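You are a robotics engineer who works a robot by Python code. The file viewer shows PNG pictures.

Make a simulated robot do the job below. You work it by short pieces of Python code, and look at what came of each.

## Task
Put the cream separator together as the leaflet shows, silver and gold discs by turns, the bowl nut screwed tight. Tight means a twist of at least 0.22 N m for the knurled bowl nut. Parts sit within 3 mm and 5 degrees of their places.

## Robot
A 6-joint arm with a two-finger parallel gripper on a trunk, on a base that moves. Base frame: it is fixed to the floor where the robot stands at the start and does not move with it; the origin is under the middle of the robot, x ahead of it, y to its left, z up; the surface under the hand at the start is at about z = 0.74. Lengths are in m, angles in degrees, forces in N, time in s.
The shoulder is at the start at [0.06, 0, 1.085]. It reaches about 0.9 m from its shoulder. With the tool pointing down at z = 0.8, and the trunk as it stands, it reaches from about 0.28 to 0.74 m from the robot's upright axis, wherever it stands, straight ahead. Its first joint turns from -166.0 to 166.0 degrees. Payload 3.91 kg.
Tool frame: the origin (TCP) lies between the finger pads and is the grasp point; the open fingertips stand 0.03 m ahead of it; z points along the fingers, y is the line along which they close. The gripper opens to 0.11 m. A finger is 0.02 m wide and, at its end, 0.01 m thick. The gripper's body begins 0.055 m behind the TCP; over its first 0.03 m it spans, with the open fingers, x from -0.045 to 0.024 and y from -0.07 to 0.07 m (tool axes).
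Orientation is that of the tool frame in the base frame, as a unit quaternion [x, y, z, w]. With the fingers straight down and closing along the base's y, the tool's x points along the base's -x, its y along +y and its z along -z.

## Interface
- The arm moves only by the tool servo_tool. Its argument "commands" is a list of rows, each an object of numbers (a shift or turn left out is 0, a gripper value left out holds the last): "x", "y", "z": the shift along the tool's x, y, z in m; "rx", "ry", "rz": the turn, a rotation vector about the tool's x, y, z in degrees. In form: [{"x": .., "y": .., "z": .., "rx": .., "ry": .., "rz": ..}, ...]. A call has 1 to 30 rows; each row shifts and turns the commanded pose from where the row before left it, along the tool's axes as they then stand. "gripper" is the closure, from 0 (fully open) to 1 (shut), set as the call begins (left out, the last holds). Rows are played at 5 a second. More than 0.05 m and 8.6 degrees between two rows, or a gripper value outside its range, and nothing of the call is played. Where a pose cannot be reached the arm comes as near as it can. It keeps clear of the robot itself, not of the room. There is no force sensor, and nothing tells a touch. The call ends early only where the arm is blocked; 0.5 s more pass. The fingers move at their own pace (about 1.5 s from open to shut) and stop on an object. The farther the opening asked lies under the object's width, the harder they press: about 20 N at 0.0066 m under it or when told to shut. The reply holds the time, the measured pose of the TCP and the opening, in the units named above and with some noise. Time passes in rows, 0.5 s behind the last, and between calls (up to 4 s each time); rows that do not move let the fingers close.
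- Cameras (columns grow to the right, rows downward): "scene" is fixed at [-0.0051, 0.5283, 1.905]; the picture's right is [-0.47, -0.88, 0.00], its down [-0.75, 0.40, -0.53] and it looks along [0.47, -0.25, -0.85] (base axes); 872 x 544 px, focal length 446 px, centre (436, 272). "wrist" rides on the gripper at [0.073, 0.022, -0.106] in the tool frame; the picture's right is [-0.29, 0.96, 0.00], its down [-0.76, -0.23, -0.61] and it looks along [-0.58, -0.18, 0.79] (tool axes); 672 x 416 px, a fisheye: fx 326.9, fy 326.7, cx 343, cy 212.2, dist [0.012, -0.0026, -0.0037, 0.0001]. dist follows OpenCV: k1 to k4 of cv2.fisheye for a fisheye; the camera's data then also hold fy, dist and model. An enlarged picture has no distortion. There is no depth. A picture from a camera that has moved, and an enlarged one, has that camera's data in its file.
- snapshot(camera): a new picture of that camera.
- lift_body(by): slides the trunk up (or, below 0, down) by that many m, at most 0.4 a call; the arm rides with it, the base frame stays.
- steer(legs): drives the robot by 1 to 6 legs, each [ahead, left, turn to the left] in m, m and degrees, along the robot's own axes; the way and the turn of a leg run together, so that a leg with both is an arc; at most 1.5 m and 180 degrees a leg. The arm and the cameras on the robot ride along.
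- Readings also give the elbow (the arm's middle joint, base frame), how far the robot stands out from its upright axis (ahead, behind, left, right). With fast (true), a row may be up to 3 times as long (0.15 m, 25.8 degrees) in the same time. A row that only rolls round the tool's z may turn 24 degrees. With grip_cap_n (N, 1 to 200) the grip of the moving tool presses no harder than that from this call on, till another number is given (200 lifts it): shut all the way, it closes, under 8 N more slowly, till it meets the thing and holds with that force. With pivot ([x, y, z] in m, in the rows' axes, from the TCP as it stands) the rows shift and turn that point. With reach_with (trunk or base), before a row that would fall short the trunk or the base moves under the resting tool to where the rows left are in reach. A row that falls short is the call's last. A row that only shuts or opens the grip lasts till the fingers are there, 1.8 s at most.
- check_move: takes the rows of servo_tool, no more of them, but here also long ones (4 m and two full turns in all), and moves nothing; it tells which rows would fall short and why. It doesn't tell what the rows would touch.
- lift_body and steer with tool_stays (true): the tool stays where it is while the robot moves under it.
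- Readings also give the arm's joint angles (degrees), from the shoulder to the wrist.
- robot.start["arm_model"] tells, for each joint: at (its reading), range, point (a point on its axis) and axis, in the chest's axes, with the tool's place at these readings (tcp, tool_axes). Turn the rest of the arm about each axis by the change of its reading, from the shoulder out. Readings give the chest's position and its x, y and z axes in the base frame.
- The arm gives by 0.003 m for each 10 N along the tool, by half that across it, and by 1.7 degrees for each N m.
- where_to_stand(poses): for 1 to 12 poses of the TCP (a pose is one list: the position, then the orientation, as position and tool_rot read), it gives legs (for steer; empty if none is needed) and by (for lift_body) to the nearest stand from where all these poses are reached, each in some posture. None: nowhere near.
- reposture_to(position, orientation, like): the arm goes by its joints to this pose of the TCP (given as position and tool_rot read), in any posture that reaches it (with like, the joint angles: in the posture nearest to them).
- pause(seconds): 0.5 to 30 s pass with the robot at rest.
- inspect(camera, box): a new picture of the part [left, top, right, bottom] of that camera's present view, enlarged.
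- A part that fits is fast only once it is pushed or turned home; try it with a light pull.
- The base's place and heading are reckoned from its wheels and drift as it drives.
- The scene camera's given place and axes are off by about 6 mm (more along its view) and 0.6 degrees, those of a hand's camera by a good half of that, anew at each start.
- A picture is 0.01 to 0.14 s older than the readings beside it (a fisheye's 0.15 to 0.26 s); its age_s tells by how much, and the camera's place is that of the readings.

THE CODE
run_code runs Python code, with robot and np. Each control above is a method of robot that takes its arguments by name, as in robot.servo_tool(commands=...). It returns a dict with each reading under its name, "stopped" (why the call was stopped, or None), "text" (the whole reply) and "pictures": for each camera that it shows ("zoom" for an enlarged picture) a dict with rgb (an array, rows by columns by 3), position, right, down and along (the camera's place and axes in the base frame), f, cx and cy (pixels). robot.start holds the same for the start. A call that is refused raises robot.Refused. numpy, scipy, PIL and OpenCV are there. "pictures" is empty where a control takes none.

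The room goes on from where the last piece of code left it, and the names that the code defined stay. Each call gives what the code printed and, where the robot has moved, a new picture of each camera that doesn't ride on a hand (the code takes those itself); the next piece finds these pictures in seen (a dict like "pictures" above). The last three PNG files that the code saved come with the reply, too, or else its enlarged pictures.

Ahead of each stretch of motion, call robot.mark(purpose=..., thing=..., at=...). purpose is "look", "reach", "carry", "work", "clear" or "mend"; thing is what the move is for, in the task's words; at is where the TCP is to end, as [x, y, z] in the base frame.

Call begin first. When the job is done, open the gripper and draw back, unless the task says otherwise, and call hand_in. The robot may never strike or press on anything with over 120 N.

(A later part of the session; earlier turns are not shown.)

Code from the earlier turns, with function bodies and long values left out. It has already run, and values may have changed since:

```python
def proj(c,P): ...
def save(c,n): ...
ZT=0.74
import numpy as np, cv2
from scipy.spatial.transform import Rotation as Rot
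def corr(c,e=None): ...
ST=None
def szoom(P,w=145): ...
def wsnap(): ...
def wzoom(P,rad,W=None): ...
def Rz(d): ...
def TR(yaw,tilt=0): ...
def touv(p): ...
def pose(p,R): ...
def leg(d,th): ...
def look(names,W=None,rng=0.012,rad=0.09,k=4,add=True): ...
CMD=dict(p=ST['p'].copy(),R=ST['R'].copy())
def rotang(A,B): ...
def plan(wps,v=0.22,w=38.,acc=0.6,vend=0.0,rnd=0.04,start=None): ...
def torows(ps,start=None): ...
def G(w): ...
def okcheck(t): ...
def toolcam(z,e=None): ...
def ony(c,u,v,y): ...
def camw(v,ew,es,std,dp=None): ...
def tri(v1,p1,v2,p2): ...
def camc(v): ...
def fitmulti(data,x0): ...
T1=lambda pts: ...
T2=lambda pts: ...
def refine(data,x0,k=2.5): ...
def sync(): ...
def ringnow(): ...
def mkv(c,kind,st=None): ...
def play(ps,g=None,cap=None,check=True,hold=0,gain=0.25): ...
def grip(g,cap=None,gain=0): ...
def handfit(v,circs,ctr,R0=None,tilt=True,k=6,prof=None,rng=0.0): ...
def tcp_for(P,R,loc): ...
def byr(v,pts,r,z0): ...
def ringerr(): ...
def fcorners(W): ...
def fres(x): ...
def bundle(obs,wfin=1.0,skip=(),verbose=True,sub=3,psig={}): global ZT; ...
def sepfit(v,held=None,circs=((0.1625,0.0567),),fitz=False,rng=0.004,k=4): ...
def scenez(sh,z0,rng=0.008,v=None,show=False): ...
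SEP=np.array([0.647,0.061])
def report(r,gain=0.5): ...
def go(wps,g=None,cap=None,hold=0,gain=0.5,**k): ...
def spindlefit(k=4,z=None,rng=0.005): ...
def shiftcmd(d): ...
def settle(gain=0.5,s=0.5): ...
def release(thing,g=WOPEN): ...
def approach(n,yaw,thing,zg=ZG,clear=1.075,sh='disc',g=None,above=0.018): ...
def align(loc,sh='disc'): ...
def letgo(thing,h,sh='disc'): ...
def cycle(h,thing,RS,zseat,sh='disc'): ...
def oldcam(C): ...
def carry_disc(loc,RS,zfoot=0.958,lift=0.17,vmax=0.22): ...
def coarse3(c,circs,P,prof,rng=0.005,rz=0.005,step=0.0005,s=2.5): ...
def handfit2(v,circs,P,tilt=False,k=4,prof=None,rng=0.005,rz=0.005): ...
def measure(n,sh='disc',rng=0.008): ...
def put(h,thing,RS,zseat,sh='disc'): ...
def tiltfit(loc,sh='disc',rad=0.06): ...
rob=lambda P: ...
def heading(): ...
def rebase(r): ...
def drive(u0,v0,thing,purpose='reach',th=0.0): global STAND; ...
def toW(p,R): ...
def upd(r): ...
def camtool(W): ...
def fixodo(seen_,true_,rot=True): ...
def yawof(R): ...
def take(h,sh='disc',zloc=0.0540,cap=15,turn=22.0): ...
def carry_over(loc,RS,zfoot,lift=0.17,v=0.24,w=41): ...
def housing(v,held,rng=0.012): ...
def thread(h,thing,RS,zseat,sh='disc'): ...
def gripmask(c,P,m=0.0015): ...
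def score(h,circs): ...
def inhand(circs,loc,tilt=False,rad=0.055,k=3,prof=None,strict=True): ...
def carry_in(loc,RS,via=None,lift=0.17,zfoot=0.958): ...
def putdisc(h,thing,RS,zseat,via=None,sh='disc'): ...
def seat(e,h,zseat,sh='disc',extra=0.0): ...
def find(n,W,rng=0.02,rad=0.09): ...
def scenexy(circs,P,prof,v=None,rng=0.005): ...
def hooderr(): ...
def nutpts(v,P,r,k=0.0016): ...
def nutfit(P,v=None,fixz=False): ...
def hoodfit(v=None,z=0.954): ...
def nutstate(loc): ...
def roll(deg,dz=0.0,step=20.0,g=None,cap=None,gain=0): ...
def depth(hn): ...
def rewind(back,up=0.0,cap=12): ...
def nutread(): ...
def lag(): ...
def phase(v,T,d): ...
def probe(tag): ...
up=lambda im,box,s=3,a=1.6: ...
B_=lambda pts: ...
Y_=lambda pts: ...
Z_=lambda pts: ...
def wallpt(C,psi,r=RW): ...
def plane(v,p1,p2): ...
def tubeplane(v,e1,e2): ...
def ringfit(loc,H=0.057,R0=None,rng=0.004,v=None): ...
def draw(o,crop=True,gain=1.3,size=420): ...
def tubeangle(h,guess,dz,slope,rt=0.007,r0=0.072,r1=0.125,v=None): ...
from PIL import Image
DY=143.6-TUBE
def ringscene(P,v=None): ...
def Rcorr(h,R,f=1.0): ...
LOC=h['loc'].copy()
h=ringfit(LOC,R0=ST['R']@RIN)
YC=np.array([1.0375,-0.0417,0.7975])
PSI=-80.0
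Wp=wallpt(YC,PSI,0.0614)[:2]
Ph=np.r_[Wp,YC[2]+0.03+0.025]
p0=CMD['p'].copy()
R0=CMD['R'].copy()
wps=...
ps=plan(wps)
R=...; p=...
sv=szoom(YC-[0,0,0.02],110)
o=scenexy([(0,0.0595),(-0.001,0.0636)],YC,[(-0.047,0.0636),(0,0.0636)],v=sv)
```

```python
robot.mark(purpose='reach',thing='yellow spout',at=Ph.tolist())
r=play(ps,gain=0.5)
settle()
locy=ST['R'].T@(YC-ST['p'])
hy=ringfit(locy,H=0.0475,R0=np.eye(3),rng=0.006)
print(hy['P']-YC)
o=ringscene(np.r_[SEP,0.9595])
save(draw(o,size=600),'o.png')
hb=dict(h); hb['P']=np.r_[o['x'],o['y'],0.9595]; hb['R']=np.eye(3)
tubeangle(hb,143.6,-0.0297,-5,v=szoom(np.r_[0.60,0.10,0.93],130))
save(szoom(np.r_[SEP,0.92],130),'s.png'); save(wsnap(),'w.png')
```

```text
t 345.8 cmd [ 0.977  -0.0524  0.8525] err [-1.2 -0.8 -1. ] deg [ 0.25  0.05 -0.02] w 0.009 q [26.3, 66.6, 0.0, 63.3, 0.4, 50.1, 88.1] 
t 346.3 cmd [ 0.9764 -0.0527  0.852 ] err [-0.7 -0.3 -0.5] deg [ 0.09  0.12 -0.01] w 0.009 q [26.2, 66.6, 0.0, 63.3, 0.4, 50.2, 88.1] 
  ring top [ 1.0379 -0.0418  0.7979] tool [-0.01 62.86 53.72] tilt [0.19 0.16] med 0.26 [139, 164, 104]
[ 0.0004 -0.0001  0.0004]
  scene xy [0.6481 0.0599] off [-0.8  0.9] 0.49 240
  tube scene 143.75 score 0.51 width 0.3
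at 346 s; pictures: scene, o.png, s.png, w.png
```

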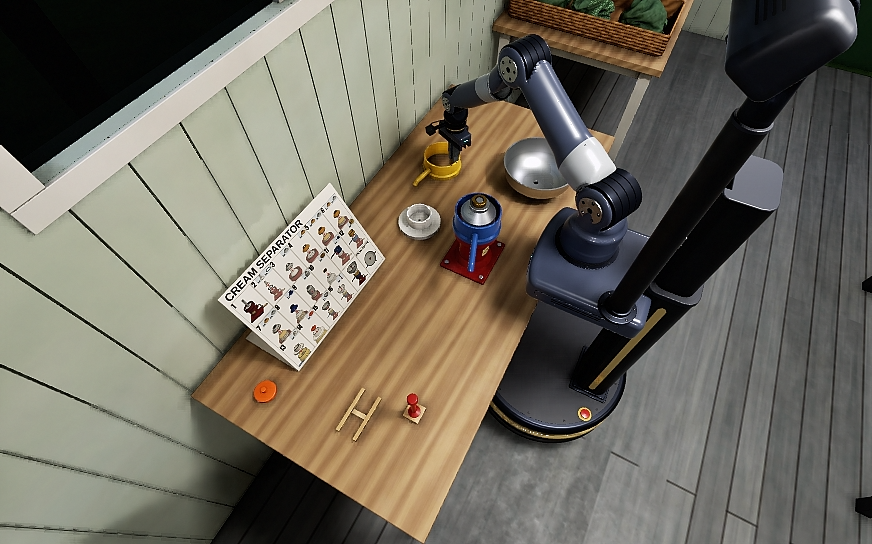

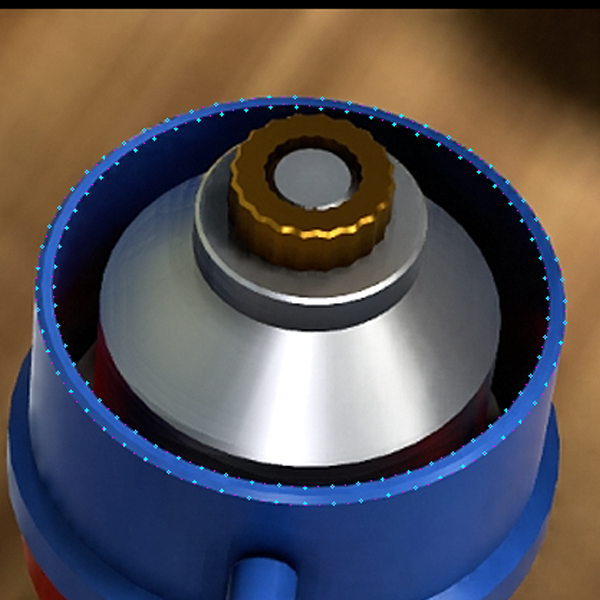

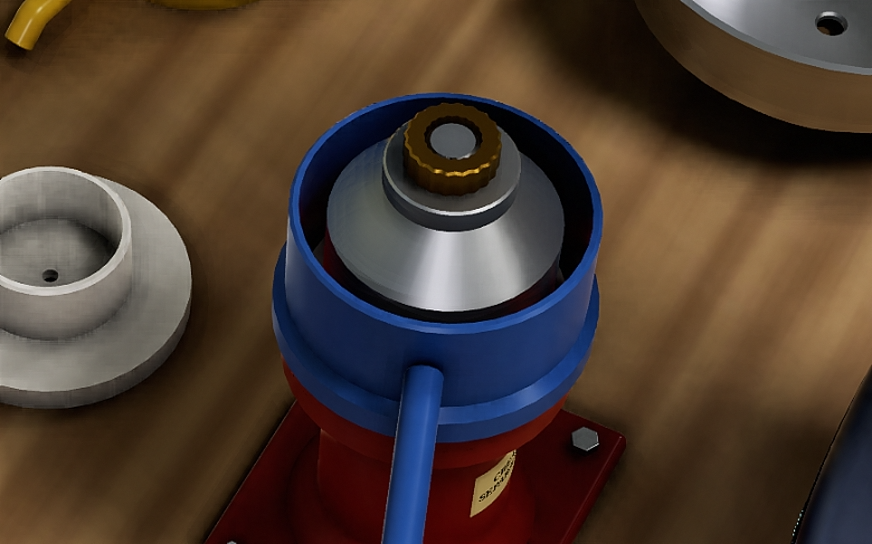

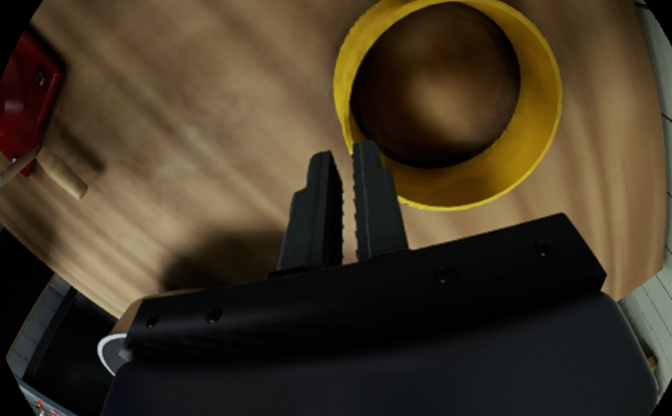

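```python
YC=hy['P'].copy()
Pg=wallpt(YC,PSI,0.0613); Pg[2]=YC[2]+0.012
robot.mark(purpose='reach',thing='yellow spout',at=Pg.tolist())
r=go([(Pg,TR(PSI))],g=G(0.026),cap=20,v=0.06)
settle()
hy=ringfit(ST['R'].T@(YC-ST['p']),H=0.0475,R0=np.eye(3),rng=0.004)
save(wsnap(),'w.png')
```

```text
t 347.8 cmd [ 0.9776 -0.0525  0.8099] err [-0.2 -1.3 -0.8] deg [-0.21 -0.06 -0.62] w 0.0258 q [26.2, 71.9, 0.0, 61.1, 0.0, 47.0, 89.0] 
t 348.3 cmd [ 0.9775 -0.0531  0.8095] err [ 0.4 -0.3 -0.7] deg [-0.08 -0.02 -0.25] w 0.0258 q [26.2, 72.0, 0.0, 60.9, 0.0, 47.1, 89.0] 
  ring top [ 1.0368 -0.0422  0.7976] tool [ 1.11 60.19 11.58] tilt [0.1  0.33] med 0.25 [104, 130, 95]
at 348 s; pictures: scene, w.png
```

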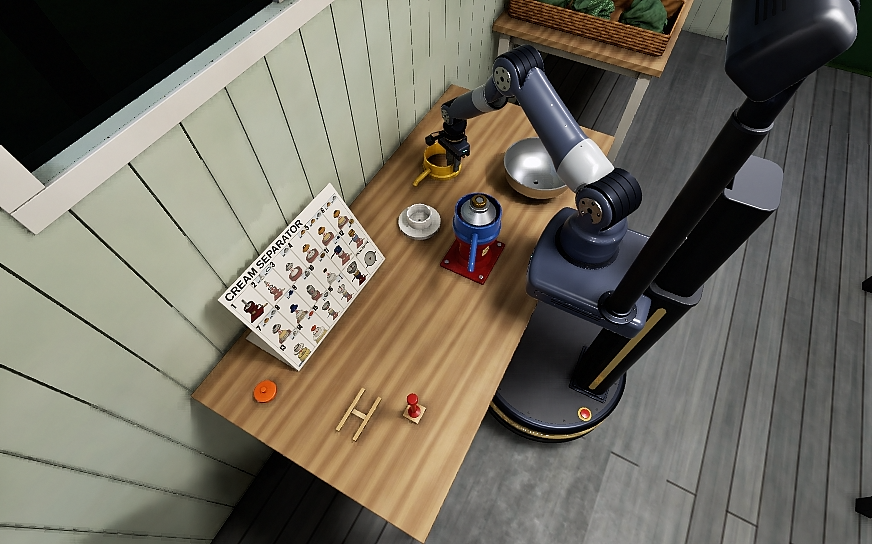

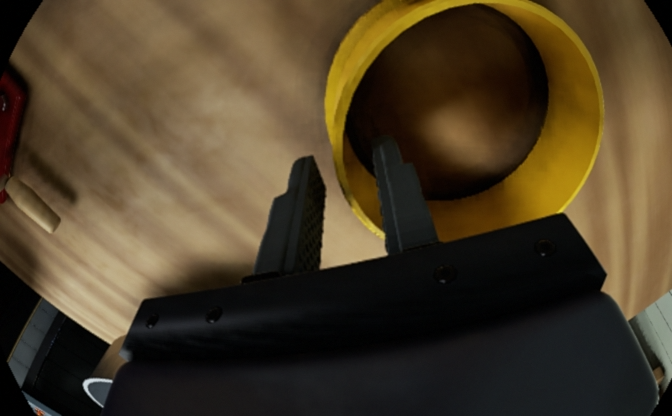

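```python
r=grip(1.0,20)
print(ST['w'])
hy=ringfit(np.array([0.0005,0.0612,0.0116]),H=0.0475,R0=np.eye(3),rng=0.004)
sv=szoom(np.array([1.01,0.03,0.77]),110)
hs=dict(hy); hs['R']=np.eye(3)
o=scenexy([(0,0.0595),(-0.001,0.0636)],hy['P'],[(-0.047,0.0636),(0,0.0636)])
hs['P']=np.array([o['x'],o['y'],0.7975])
for dz,sl in [(-0.030,-8),(-0.032,-8),(-0.034,-8),(-0.032,-5)]:
    print(dz,sl,tubeangle(hs,110,dz,sl,v=sv,r1=0.12))
wv=wzoom(hy['P']+np.array([0.1*np.cos(np.radians(110)),0.1*np.sin(np.radians(110)),-0.03]),0.05)
save(sv,'s.png'); save(wv,'w.png')
```

```text
t 349.0 cmd [ 0.9776 -0.0532  0.8092] err [-0.3 -0.1 -0.2] deg [-0.01  0.07 -0.03] w 0.0042 q [26.1, 71.9, 0.0, 61.0, -0.1, 47.1, 89.0] 
0.0042
  ring top [ 1.038  -0.0423  0.7977] tool [ 0.9  61.36 11.53] tilt [0.17 0.3 ] med 0.25 [90, 111, 98]
  scene xy [ 1.0378 -0.041 ] off [-390.5  101.8] 0.61 155
  tube scene 108.5 score 0.49 width 0.4
-0.03 -8 108.49999999999963
  tube scene 107.7 score 0.49 width 0.4
-0.032 -8 107.69999999999968
  tube scene 106.95 score 0.47 width 0.5
-0.034 -8 106.94999999999972
  tube scene 107.6 score 0.4 width 0.6
-0.032 -5 107.59999999999968
at 349 s; pictures: scene, s.png, w.png
```

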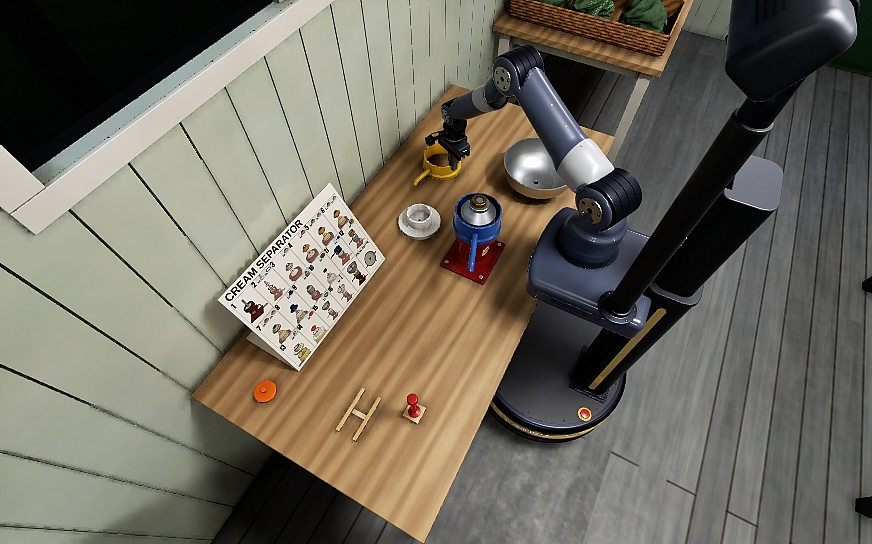

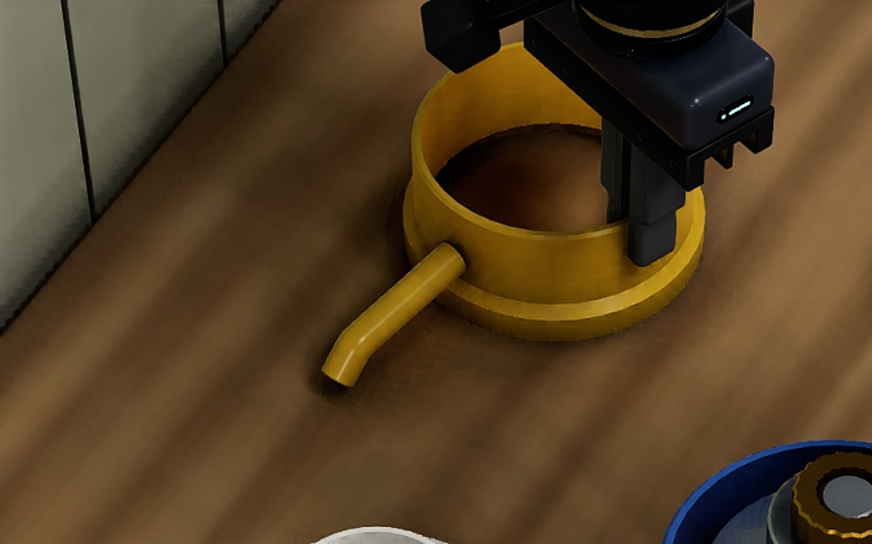

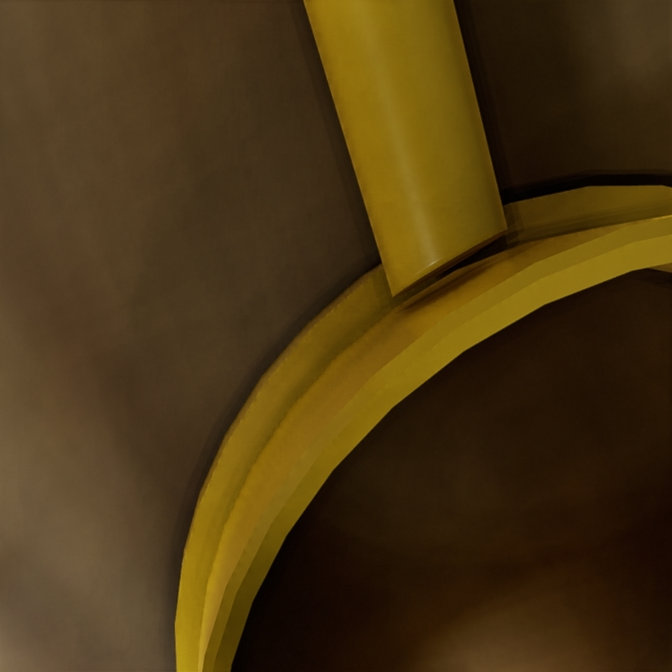

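```python
hw=dict(hy); hw['R']=np.eye(3)
for dz in (-0.026,-0.029,-0.032):
    a=tubeangle(hw,109,dz,-8,v=wv,r0=0.070,r1=0.098); b=tubeangle(hs,109,dz,-8,v=sv,r0=0.072,r1=0.12)
    print(dz,a,b)
```

```text
tube wrist 109.65 score 0.8 width 0.1
  tube scene 110.15 score 0.43 width 0.7
-0.026 109.64999999999951 110.14999999999948
  tube wrist 109.2 score 0.6 width 0.2
  tube scene 108.9 score 0.48 width 0.4
-0.029 109.19999999999953 108.89999999999955
  tube wrist 108.89 score 0.53 width 1.1
  tube scene 107.7 score 0.49 width 0.4
-0.032 108.88571428571382 107.69999999999962
at 349 s; pictures: none, as the robot has not moved
```

```python
TUBE=109.3; DY=243.6-TUBE
RIN=ST['R'].T@np.eye(3); LOC=hy['loc'].copy()
Rgoal=Rz(DY)@RIN.T
top=np.array([0.647,0.0595,1.021+0.0578])
Pg=tcp_for(top,Rgoal,LOC); print(Pg,yawof(Rgoal))
p0=CMD['p'].copy()
wps=[(p0+[-0.004,0,0.07],TR(-78),0.04),(np.array([0.90,-0.04,1.05]),TR(-38),0.08),(np.array([0.80,-0.015,Pg[2]+0.006]),TR(8),0.06),(Pg,Rgoal)]
ps=plan(wps); print(len(ps))
for p,R in ps:
    c=p+R@LOC; t=c+R@RIN@np.array([0.145*np.cos(np.radians(TUBE)),0.145*np.sin(np.radians(TUBE)),-0.055])
    print(np.round(p,3),round(yawof(R),1),'ring base',np.round(c-[0,0,0.058],3),'tip',np.round(t,3),np.round(touv(t),3))
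```

```text
[0.697  0.0239 1.0903] 53.78251249820546
22
[ 0.977 -0.053  0.822] -80.1 ring base [ 1.037 -0.042  0.753] tip [0.988 0.095 0.756] [ 0.873 -0.473]
[ 0.974 -0.053  0.857] -78.8 ring base [ 1.034 -0.04   0.787] tip [0.982 0.095 0.791] [ 0.868 -0.469]
[ 0.966 -0.052  0.894] -74.3 ring base [ 1.025 -0.034  0.825] tip [0.963 0.097 0.828] [ 0.853 -0.457]
[ 0.953 -0.05   0.927] -66.9 ring base [ 1.009 -0.025  0.857] tip [0.93  0.097 0.861] [ 0.826 -0.438]
[ 0.939 -0.047  0.958] -59.4 ring base [ 0.992 -0.015  0.889] tip [0.898 0.095 0.892] [ 0.798 -0.421]
[ 0.926 -0.045  0.99 ] -52.0 ring base [ 0.974 -0.006  0.921] tip [0.866 0.091 0.924] [ 0.77  -0.407]
[ 0.912 -0.042  1.019] -44.5 ring base [0.954 0.002 0.949] tip [0.835 0.085 0.953] [ 0.74  -0.395]
[ 0.897 -0.039  1.041] -37.1 ring base [0.933 0.011 0.972] tip [0.804 0.077 0.975] [ 0.711 -0.385]
[ 0.882 -0.035  1.057] -29.7 ring base [0.911 0.018 0.987] tip [0.775 0.068 0.991] [ 0.681 -0.376]
[ 0.866 -0.031  1.066] -22.2 ring base [0.888 0.026 0.996] tip [0.746 0.057 1.   ] [ 0.651 -0.369]
[ 0.849 -0.027  1.073] -14.8 ring base [0.864 0.032 1.004] tip [0.72  0.045 1.007] [ 0.622 -0.364]
[ 0.833 -0.023  1.081] -7.3 ring base [0.84  0.038 1.011] tip [0.695 0.031 1.015] [ 0.595 -0.362]
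[ 0.817 -0.019  1.088] 0.1 ring base [0.816 0.042 1.019] tip [0.673 0.017 1.022] [ 0.568 -0.361]
[ 0.801 -0.015  1.093] 7.6 ring base [0.792 0.046 1.024] tip [0.653 0.003 1.027] [ 0.544 -0.362]
[ 0.784 -0.009  1.095] 15.0 ring base [0.767 0.05  1.026] tip [ 0.636 -0.011  1.029] [ 0.522 -0.364]
[ 0.767 -0.003  1.094] 22.4 ring base [0.743 0.054 1.025] tip [ 0.621 -0.024  1.028] [ 0.502 -0.366]
[0.751 0.004 1.093] 29.9 ring base [0.719 0.056 1.024] tip [ 0.608 -0.036  1.027] [ 0.484 -0.369]
[0.734 0.01  1.092] 37.3 ring base [0.696 0.058 1.023] tip [ 0.597 -0.048  1.026] [ 0.469 -0.373]
[0.718 0.016 1.092] 44.3 ring base [0.675 0.059 1.022] tip [ 0.59  -0.058  1.025] [ 0.457 -0.377]
[0.707 0.02  1.091] 49.5 ring base [0.659 0.059 1.021] tip [ 0.585 -0.065  1.024] [ 0.45  -0.381]
[0.7   0.023 1.09 ] 52.6 ring base [0.65  0.06  1.021] tip [ 0.583 -0.069  1.024] [ 0.446 -0.383]
[0.697 0.024 1.09 ] 53.8 ring base [0.647 0.059 1.021] tip [ 0.583 -0.07   1.024] [ 0.444 -0.383]
at 349 s; pictures: none, as the robot has not moved
```

```python
robot.mark(purpose='carry',thing='yellow spout',at=Pg.tolist())
r=play(ps,gain=0.5)
settle()
hy2=ringfit(LOC,H=0.0475,R0=ST['R']@RIN)
hf=hoodfit()
o=scenexy([(0,0.0595),(-0.001,0.0636)],hy2['P'],[(-0.047,0.0636),(0,0.0636)])
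save(draw(hf),'hf.png')
save(wsnap(),'w.png')
save(szoom(np.r_[SEP,1.0],160),'s.png')
```

```text
t 354.3 cmd [0.697  0.0239 1.0903] err [ 0.1 -0.5  0.4] deg [0.07 0.2  0.06] w 0.0041 q [5.1, 11.0, 0.0, 108.3, 0.3, 60.6, -24.5] 
t 354.8 cmd [0.6971 0.0237 1.0905] err [ 0.1 -0.3  0.2] deg [0.03 0.07 0.03] w 0.0041 q [5.1, 11.0, 0.0, 108.3, 0.3, 60.6, -24.5] 
  ring top [0.6477 0.0596 1.0789] tool [ 0.11 61.1  11.91] tilt [-0.08  1.56] med 0.51 [87, 113, 97]
  centre [0.6464 0.0598 0.953 ] tool mm [  0.97  61.85 137.79] tilt [-0.  0.] med 0.23 68
  scene xy [0.6486 0.06  ] off [-1.3  0.8] 0.49 218
at 355 s; pictures: scene, hf.png, w.png, s.png
```

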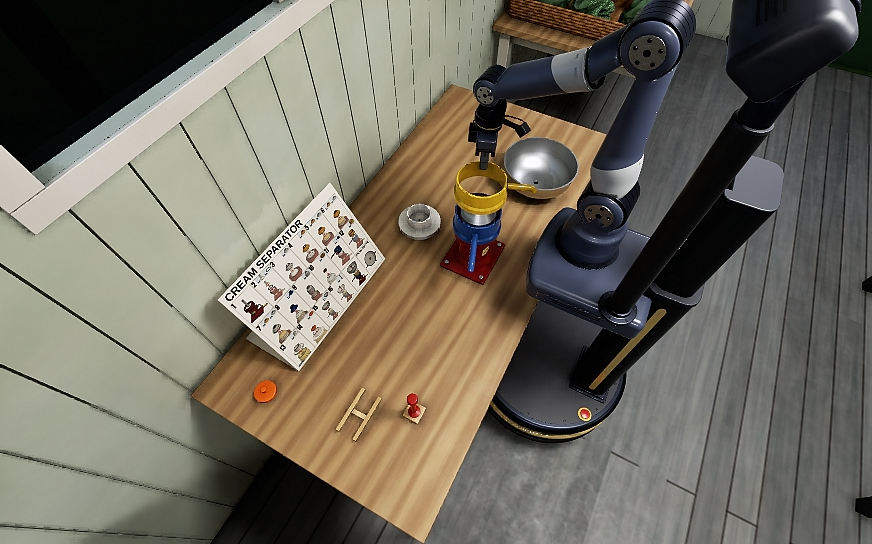

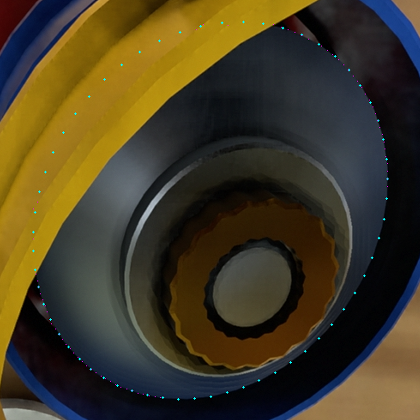

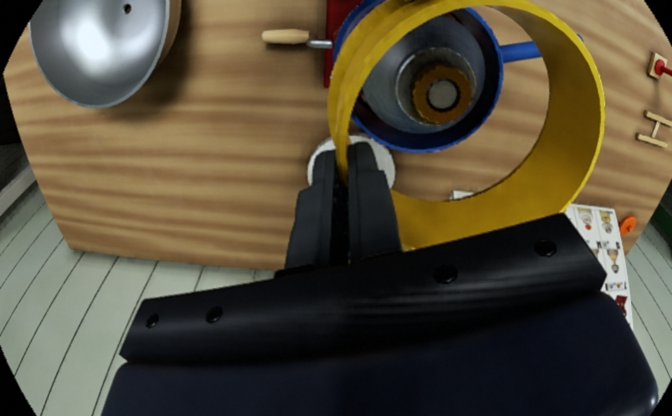

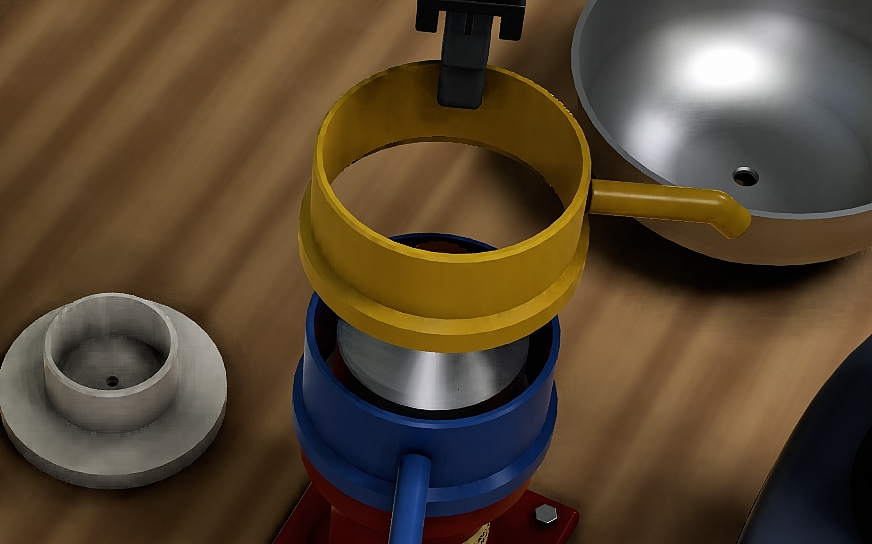

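```python
def overlay(v,circs,P,R,name,scale=1.0,n=90):
    import cv2
    v=corr(v) if 'kind' not in v else v
    im=np.clip(v['rgb'].astype(float)*1.3,0,255).astype(np.uint8).copy()
    im=cv2.resize(im,None,fx=scale,fy=scale,interpolation=cv2.INTER_CUBIC)
    a=np.linspace(0,2*np.pi,n,endpoint=False)
    for dz,rr in circs:
        pts=P+(np.c_[rr*np.cos(a),rr*np.sin(a),np.full(n,dz)])@R.T
        px=proj(v,pts)
        for u_,v_ in np.array(px)[:,:2]:
            if np.isfinite(u_) and abs(u_)<5000 and abs(v_)<5000: cv2.circle(im,(int(round((u_+.5)*scale-.5)),int(round((v_+.5)*scale-.5))),1,(0,255,255),-1)
    Image.fromarray(im).save(name)
print(hy2['v'].keys())
overlay(hy2['v'],[(0,0.0595),(-0.001,0.0636),(-0.0475,0.0595)],hy2['P'],hy2['R'],'o1.png',1.5)
h5=ringfit(hy2['loc'],H=0.0475,R0=hy2['R'],rng=0.002)
h6=ringfit(hy2['loc'],H=0.0475,R0=np.eye(3),rng=0.003)
sv=szoom(np.r_[SEP,1.05],110)
ob=scenexy([(-0.0578,0.0693),(-0.0478,0.0693)],hy2['P'],[(-0.0578,0.0690),(-0.0478,0.0690),(-0.043,0.0633),(0,0.0633)],v=sv)
save(draw(ob,size=700),'o.png')
```

```text
dict_keys(['position', 'right', 'down', 'along', 'f', 'cx', 'cy', 'age_s', 'rgb', 'kind', 'R0', 'p0', 'st', 'cache'])
  ring top [0.6476 0.0596 1.0786] tool [ 0.11 61.2  12.15] tilt [-0.07  1.44] med 0.45 [89, 112, 97]
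  ring top [0.6477 0.0595 1.0788] tool [ 0.13 61.1  11.96] tilt [-1.14  0.42] med 0.53 [87, 112, 97]
  scene xy [0.6511 0.0583] off [-3.8  2.5] 0.52 105
at 355 s; pictures: o1.png, o.png
```

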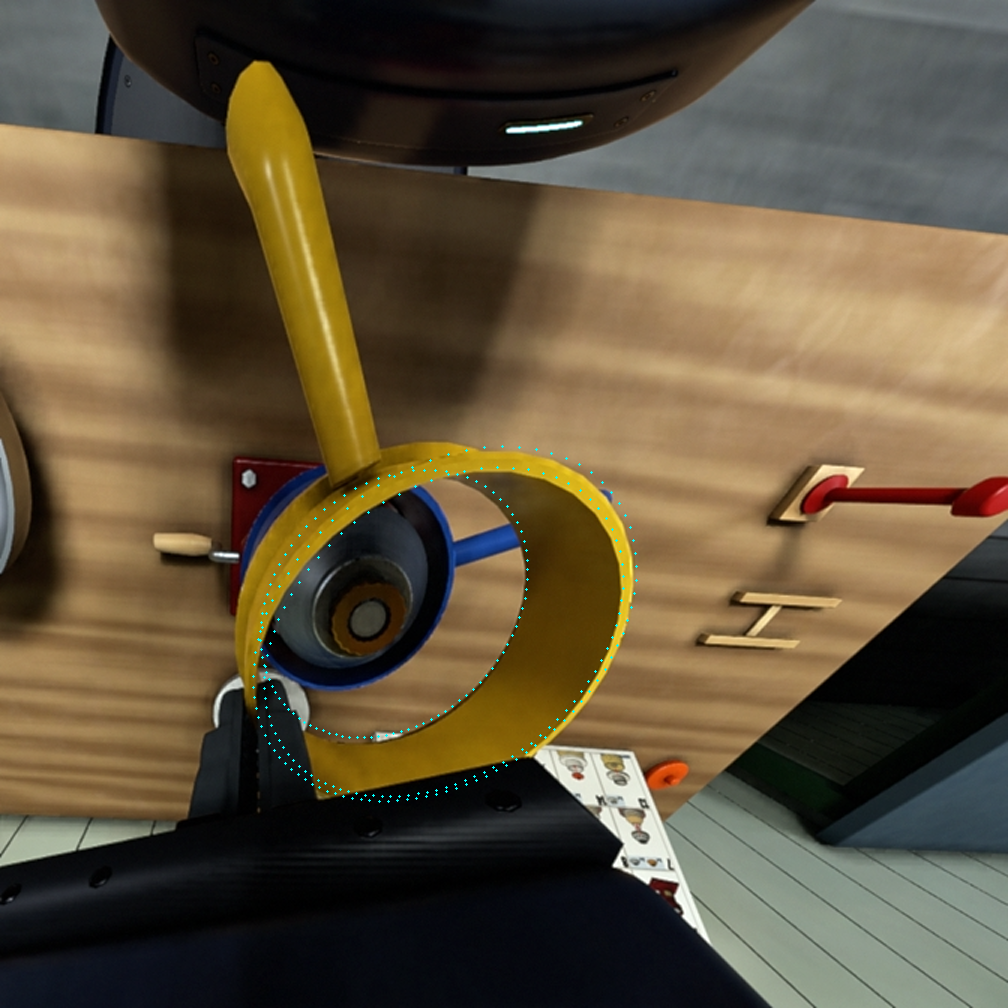

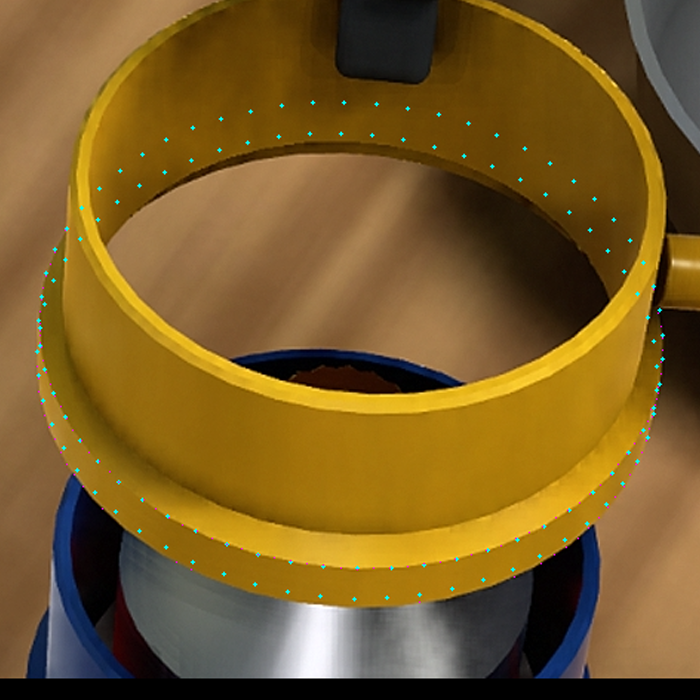

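```python
LOC=h6['loc'].copy()
top=np.array([0.6466,0.0597,0.9675+0.0578])
Rg=ST['R'].copy()
Pg=tcp_for(top,Rg,LOC); print(Pg)
robot.mark(purpose='carry',thing='yellow spout',at=Pg.tolist())
r=go([(Pg,Rg)],v=0.09)
settle()
h7=ringfit(LOC,H=0.0475,R0=np.eye(3),rng=0.003)
hf=hoodfit()
sv=szoom(np.r_[SEP,0.98],110)
o=scenexy([(0,0.0595),(-0.001,0.0636)],h7['P'],[(-0.047,0.0636),(0,0.0636)],v=sv)
ob=scenexy([(-0.0578,0.0693),(-0.0454,0.0693)],h7['P'],[(-0.0578,0.0690),(-0.0454,0.0690),(-0.041,0.0633),(0,0.0633)],v=sv)
save(draw(ob,size=700),'o.png')
save(draw(h7,size=700),'o1.png')
save(sv,'s.png')
```

```text
[0.696  0.0237 1.0371]
t 356.3 cmd [0.696  0.0237 1.0371] err [-2.  -0.9 -0.6] deg [-0.08 -0.08 -0.06] w 0.0041 q [4.8, 17.1, 0.0, 113.0, 0.2, 49.8, -24.2] 
t 356.8 cmd [0.695  0.0233 1.0368] err [-1.2 -0.8 -0.3] deg [-0.03 -0.03 -0.03] w 0.0041 q [4.8, 17.0, 0.0, 113.0, 0.2, 49.8, -24.2] 
  ring top [0.645  0.059  1.0247] tool [ 0.08 61.22 12.03] tilt [-1.18  0.31] med 0.42 [84, 113, 97]
  centre [0.6464 0.0598 0.9538] tool mm [-1.26 60.42 82.92] tilt [-0.  0.] med 0.25 76
  scene xy [0.6455 0.0599] off [1.8 0.9] 0.63 224
  scene xy [0.6464 0.0593] off [0.9 1.5] 0.75 125
at 357 s; pictures: scene, o.png, o1.png, s.png
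```

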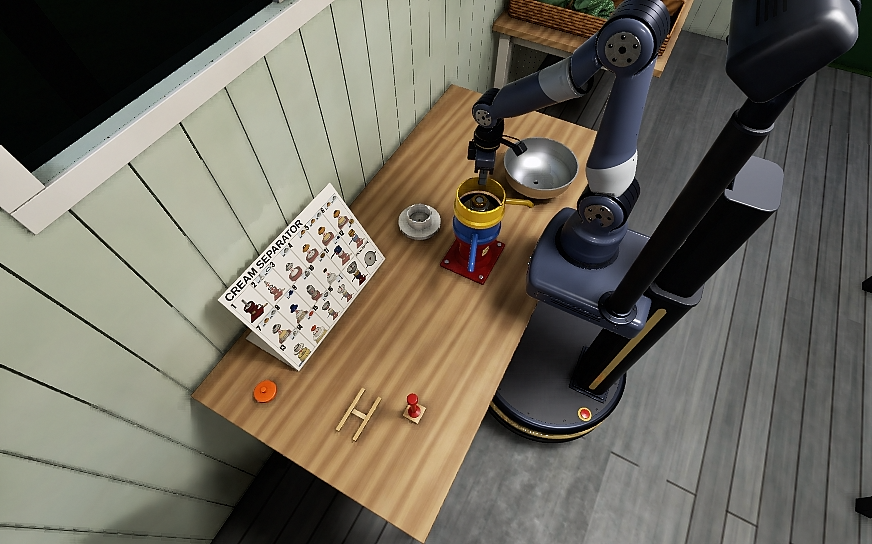

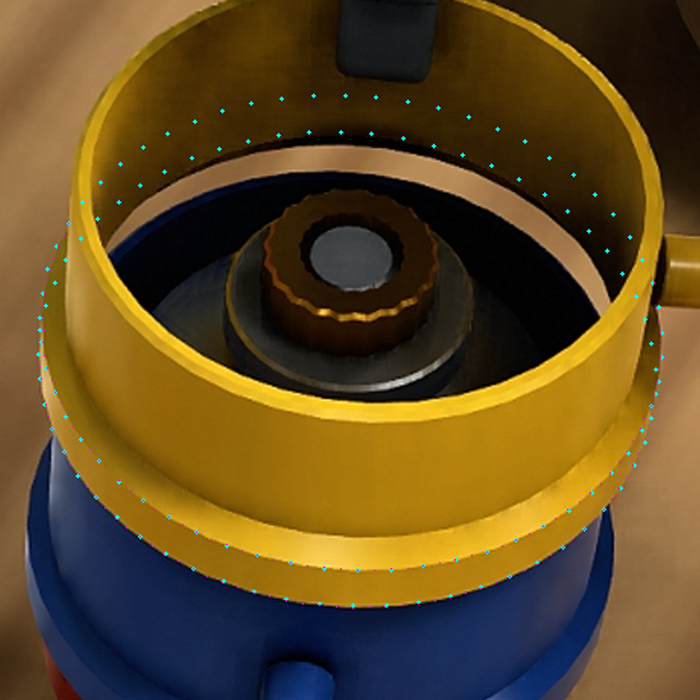

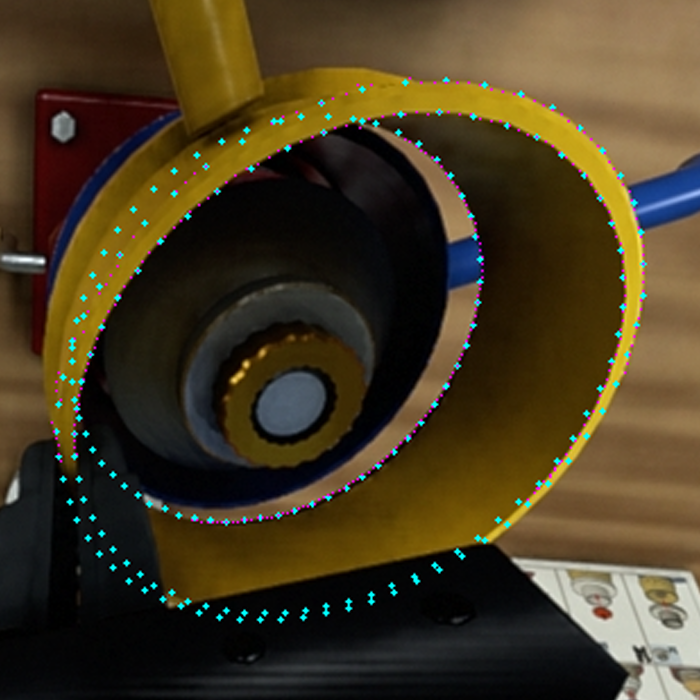

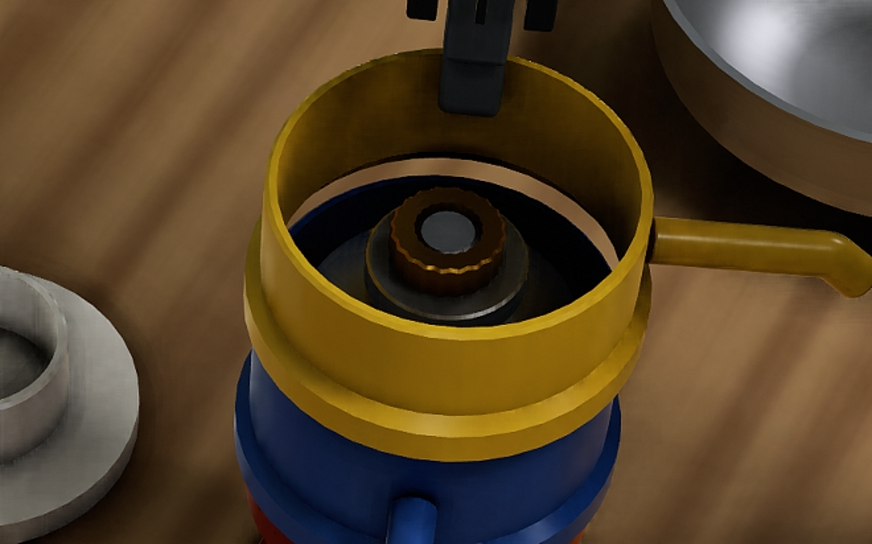

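```python
base=h7['P']+np.array([0,0,-0.0578])
locb=ST['R'].T@(base-ST['p'])
Rg=Rot.from_rotvec(np.radians([0.6,0.0,0])).as_matrix()@ST['R']
b1=base+np.array([0.0014,0.0015,-0.004]); b2=b1+np.array([0,0,-0.0135])
P1=tcp_for(b1,Rg,locb); P2=tcp_for(b2,Rg,locb); print(P1,P2,'base',b2[2])
robot.mark(purpose='carry',thing='yellow spout',at=P2.tolist())
r=go([(P1,Rg,0.002),(P2,Rg)],v=0.018,gain=0)
settle(0)
h8=ringfit(LOC,H=0.0475,R0=np.eye(3),rng=0.003)
hf=hoodfit()
sv=szoom(np.r_[SEP,0.97],130)
o=scenexy([(0,0.0595),(-0.001,0.0636)],h8['P'],[(-0.047,0.0636),(0,0.0636)],v=sv)
ob=scenexy([(-0.0578,0.0693),(-0.0454,0.0693)],h8['P'],[(-0.0578,0.0690),(-0.0454,0.0690),(-0.041,0.0633),(0,0.0633)],v=sv)
hw=dict(h8); 
print(tubeangle(hw,243.6,-0.028,-8,r0=0.072,r1=0.12))
save(sv,'s.png')
```

```text
[0.6958 0.0237 1.0323] [0.6958 0.0237 1.0188] base 0.9494045194686738
t 358.2 cmd [0.6958 0.0237 1.0188] err [1.7 0.8 1.2] deg [-0.05  0.14  0.06] w 0.0041 q [5.2, 19.7, 0.0, 113.6, 1.0, 46.5, -25.1] 
t 358.7 cmd [0.6958 0.0237 1.0188] err [1.7 0.7 1.2] deg [-0.06  0.15  0.06] w 0.0041 q [5.2, 19.7, 0.0, 113.6, 1.0, 46.5, -25.1] 
  ring top [0.6462 0.06   1.007 ] tool [ 0.08 61.43 12.24] tilt [0.32 0.19] med 0.25 [85, 112, 95]
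  centre [0.6453 0.0593 0.9529] tool mm [ 1.82 61.29 66.27] tilt [-0. -0.] med 0.27 79
  scene xy [0.6491 0.0608] off [-1.8  0. ] 0.47 215
  scene xy [0.6498 0.0605] off [-2.5  0.3] 0.71 131
  tube wrist 242.9 score 0.3 width 0.6
242.8999999999996
at 359 s; pictures: scene, s.png
```

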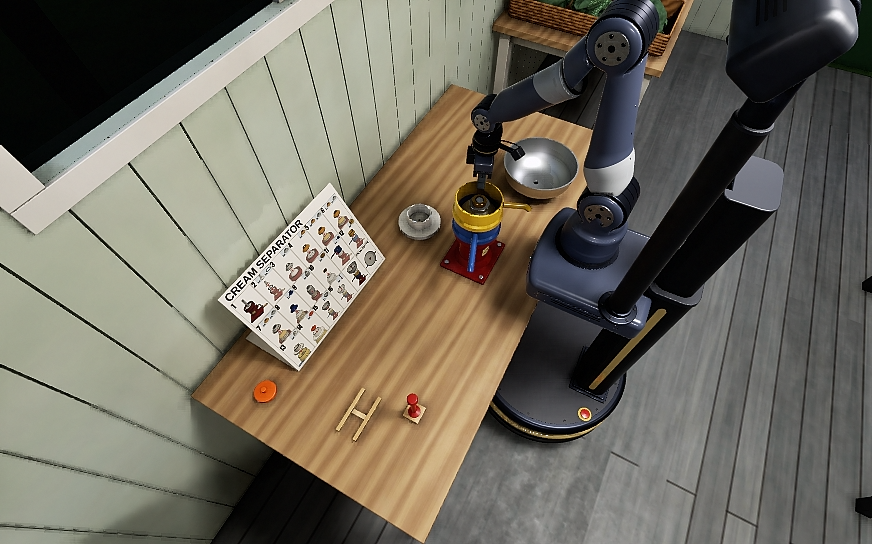

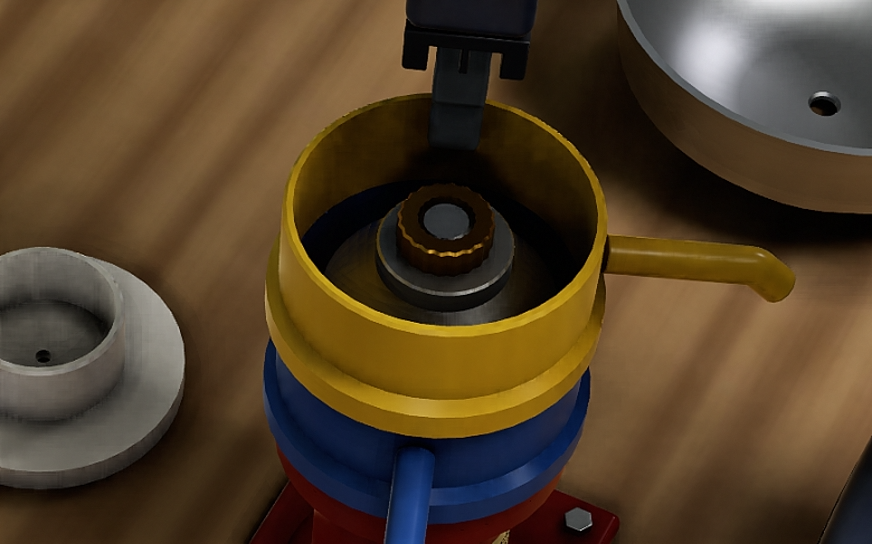

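```python
CV=np.array([0.840,0.148,ZT+0.054])
sv=szoom(CV-[0,0,0.02],70)
o=scenexy([(0,0.040),(0,0.036)],CV,[(-0.03,0.040),(0,0.040)],v=sv)
o2=scenexy([(-0.054,0.0684),(-0.039,0.0684)],CV,[(-0.054,0.068),(-0.039,0.068),(-0.03,0.040),(0,0.040)],v=sv)
save(draw(o,size=600),'o.png'); save(draw(o2,size=600),'o2.png'); save(sv,'s.png')
```

```text
scene xy [0.8413 0.1494] off [-194.   -88.6] 1.55 222
  scene xy [0.8424 0.1488] off [-195.1  -88. ] 1.23 143
at 359 s; pictures: o.png, o2.png, s.png
```

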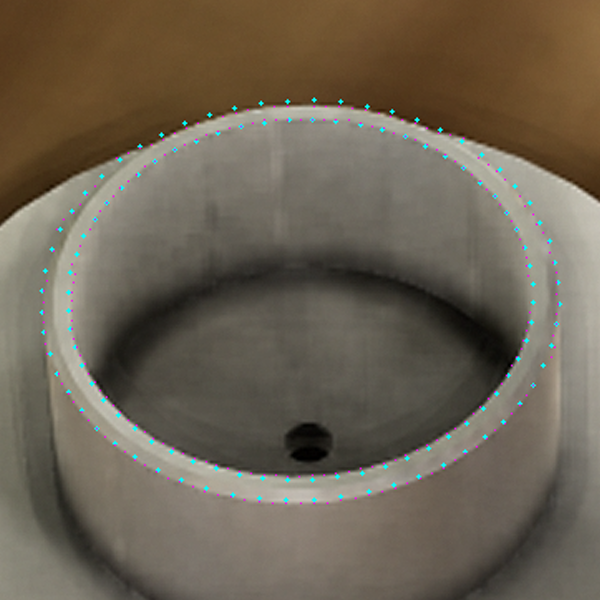

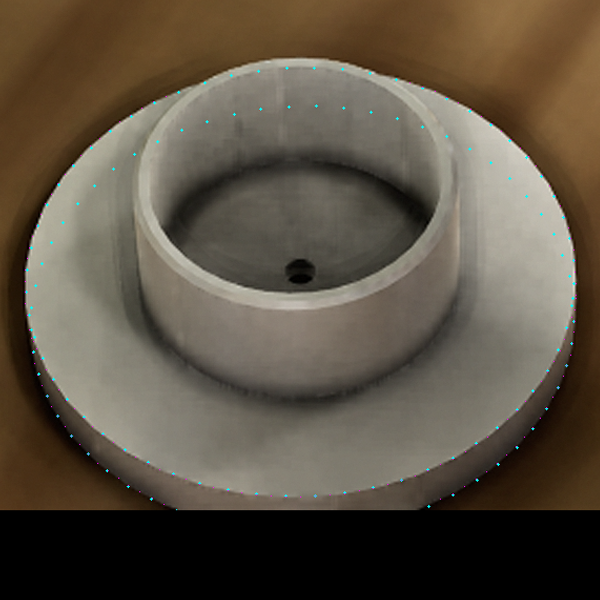

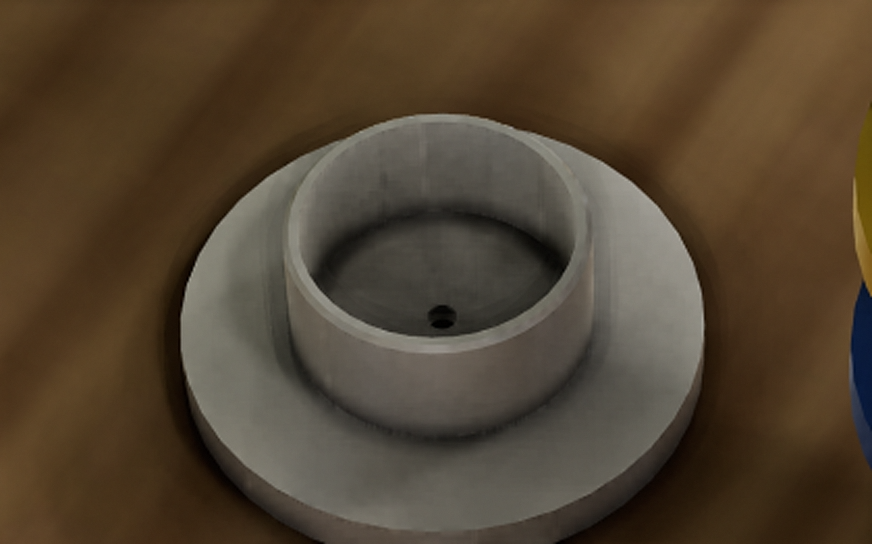

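```python
CV=np.array([0.842,0.1485,ZT+0.054])
p0=CMD['p'].copy(); R0=CMD['R'].copy()
robot.mark(purpose='clear',thing='yellow spout',at=(p0+[0,0,0.04]).tolist())
ps=[(p0,R0),(p0,R0),(p0,R0)]+plan([(p0+[0,0,0.04],R0)],v=0.12)
r=play(ps,g=G(0.016),cap=20,gain=0)
Ph=CV+[0,0,0.03+0.03]
robot.mark(purpose='reach',thing='white cover',at=Ph.tolist())
r=go([(np.array([0.825,0.135,1.04]),TR(50),0.09),(Ph,TR(50))],g=0.0)
settle()
hc=handfit2(wzoom(CV-[0,0,0.02],0.085),[(0,0.0395),(0,0.036)],CV,False,3,[(-0.03,0.039),(0,0.039)])
save(draw(hc,size=600),'o.png')
sv=szoom(np.r_[SEP,0.97],130)
o=scenexy([(0,0.0595),(-0.001,0.0636)],np.r_[SEP,1.007],[(-0.047,0.0636),(0,0.0636)],v=sv)
save(sv,'s.png'); save(wsnap(),'w.png')
```

```text
t 360.7 cmd [0.6958 0.0237 1.0588] err [ 1.7 -0.   1.7] deg [-0.11  0.14  0.05] w 0.0157 q [5.2, 14.4, 0.0, 110.8, 0.8, 54.6, -25.0] 
t 363.9 cmd [0.842  0.1485 0.8537] err [0.8 0.8 2.1] deg [ 0.24 -0.05  0.27] w 0.11 q [0.7, 60.6, 0.0, 76.8, 0.3, 42.4, -16.8] 
t 364.4 cmd [0.8424 0.1489 0.8547] err [0.4 0.4 0.9] deg [0.06 0.04 0.11] w 0.11 q [0.7, 60.6, 0.0, 76.8, 0.3, 42.4, -16.8] 
  centre [0.8433 0.1481 0.7903] tool mm [ 0.47 -1.37 64.85] tilt [-0.  0.] med 0.27 277
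  scene xy [0.6487 0.0612] off [-1.4 -0.4] 0.62 229
at 364 s; pictures: scene, o.png, s.png, w.png
```

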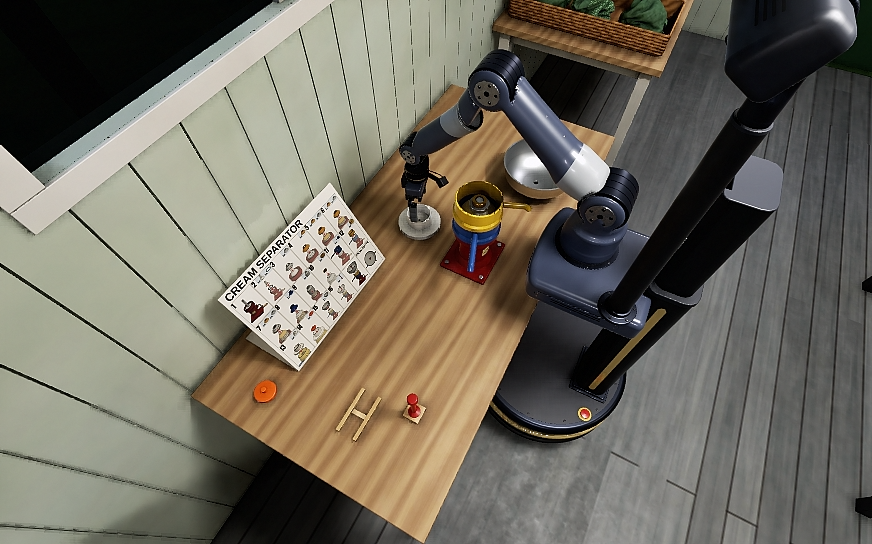

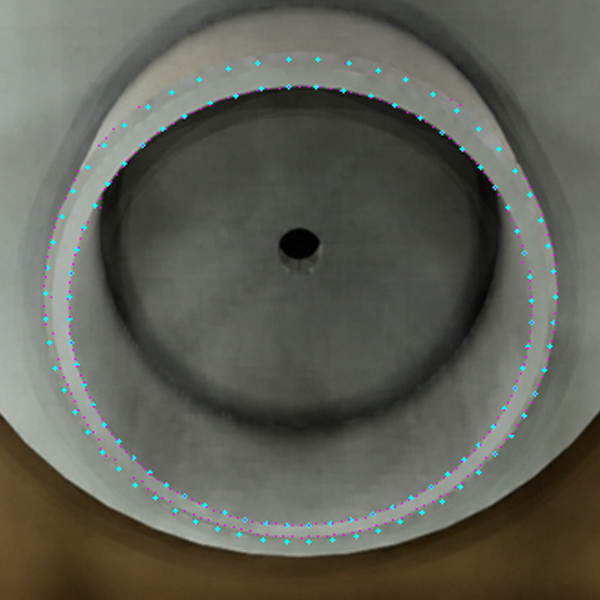

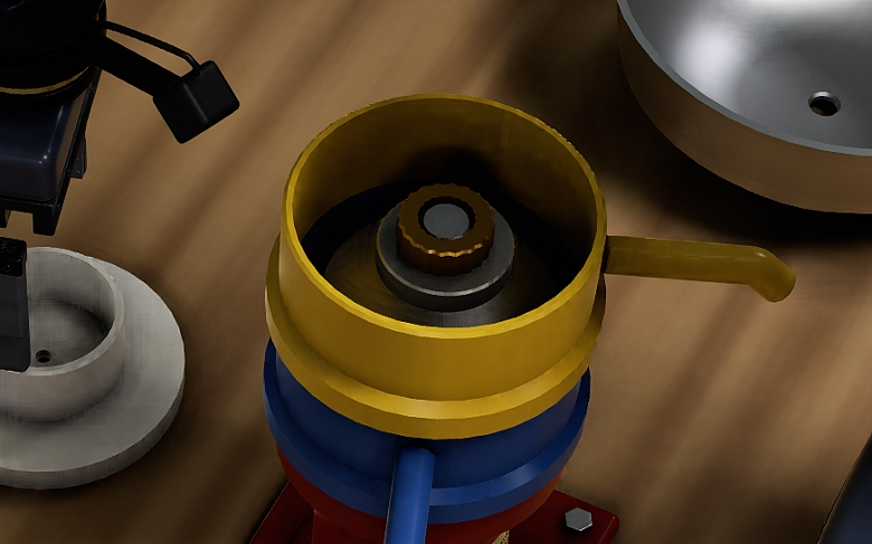

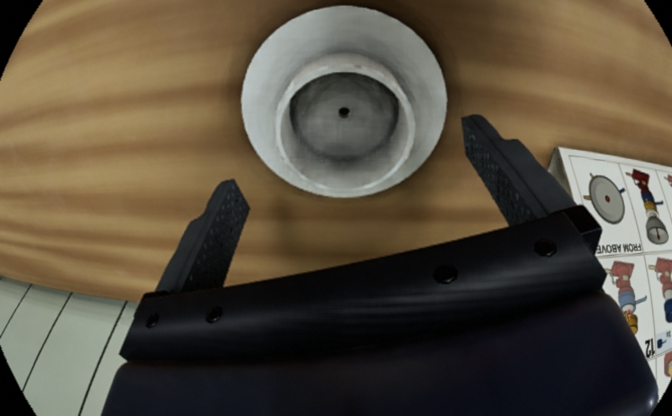

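```python
Pg=np.array([0.8430,0.1481,0.7990])
robot.mark(purpose='reach',thing='white cover',at=Pg.tolist())
r=go([(Pg,TR(50))],g=G(0.096),v=0.1)
settle()
CUP=[(0,0.036)]
hc=handfit2(wzoom(np.array([0.8433,0.1481,0.78]),0.085),[(0,0.036),(-0.0005,0.0393)],hc['P'],False,3,[(-0.03,0.039),(0,0.039)])
save(draw(hc,size=600),'o.png'); save(hc['v'],'w.png')
```

```text
t 365.7 cmd [0.843  0.1481 0.799 ] err [ 0.3  0.2 -1.4] deg [-0.15  0.02 -0.04] w 0.0961 q [0.7, 68.1, 0.0, 74.2, -0.2, 37.7, -15.9] 
t 366.2 cmd [0.8432 0.1482 0.7983] err [-0.   0.1 -0.3] deg [-0.06  0.   -0.01] w 0.0961 q [0.7, 68.0, 0.0, 74.2, -0.2, 37.7, -15.9] 
  centre [0.8462 0.1494 0.7911] tool mm [-2.87 -1.59  7.1 ] tilt [0. 0.] med 1.26 167
at 366 s; pictures: scene, o.png, w.png
```

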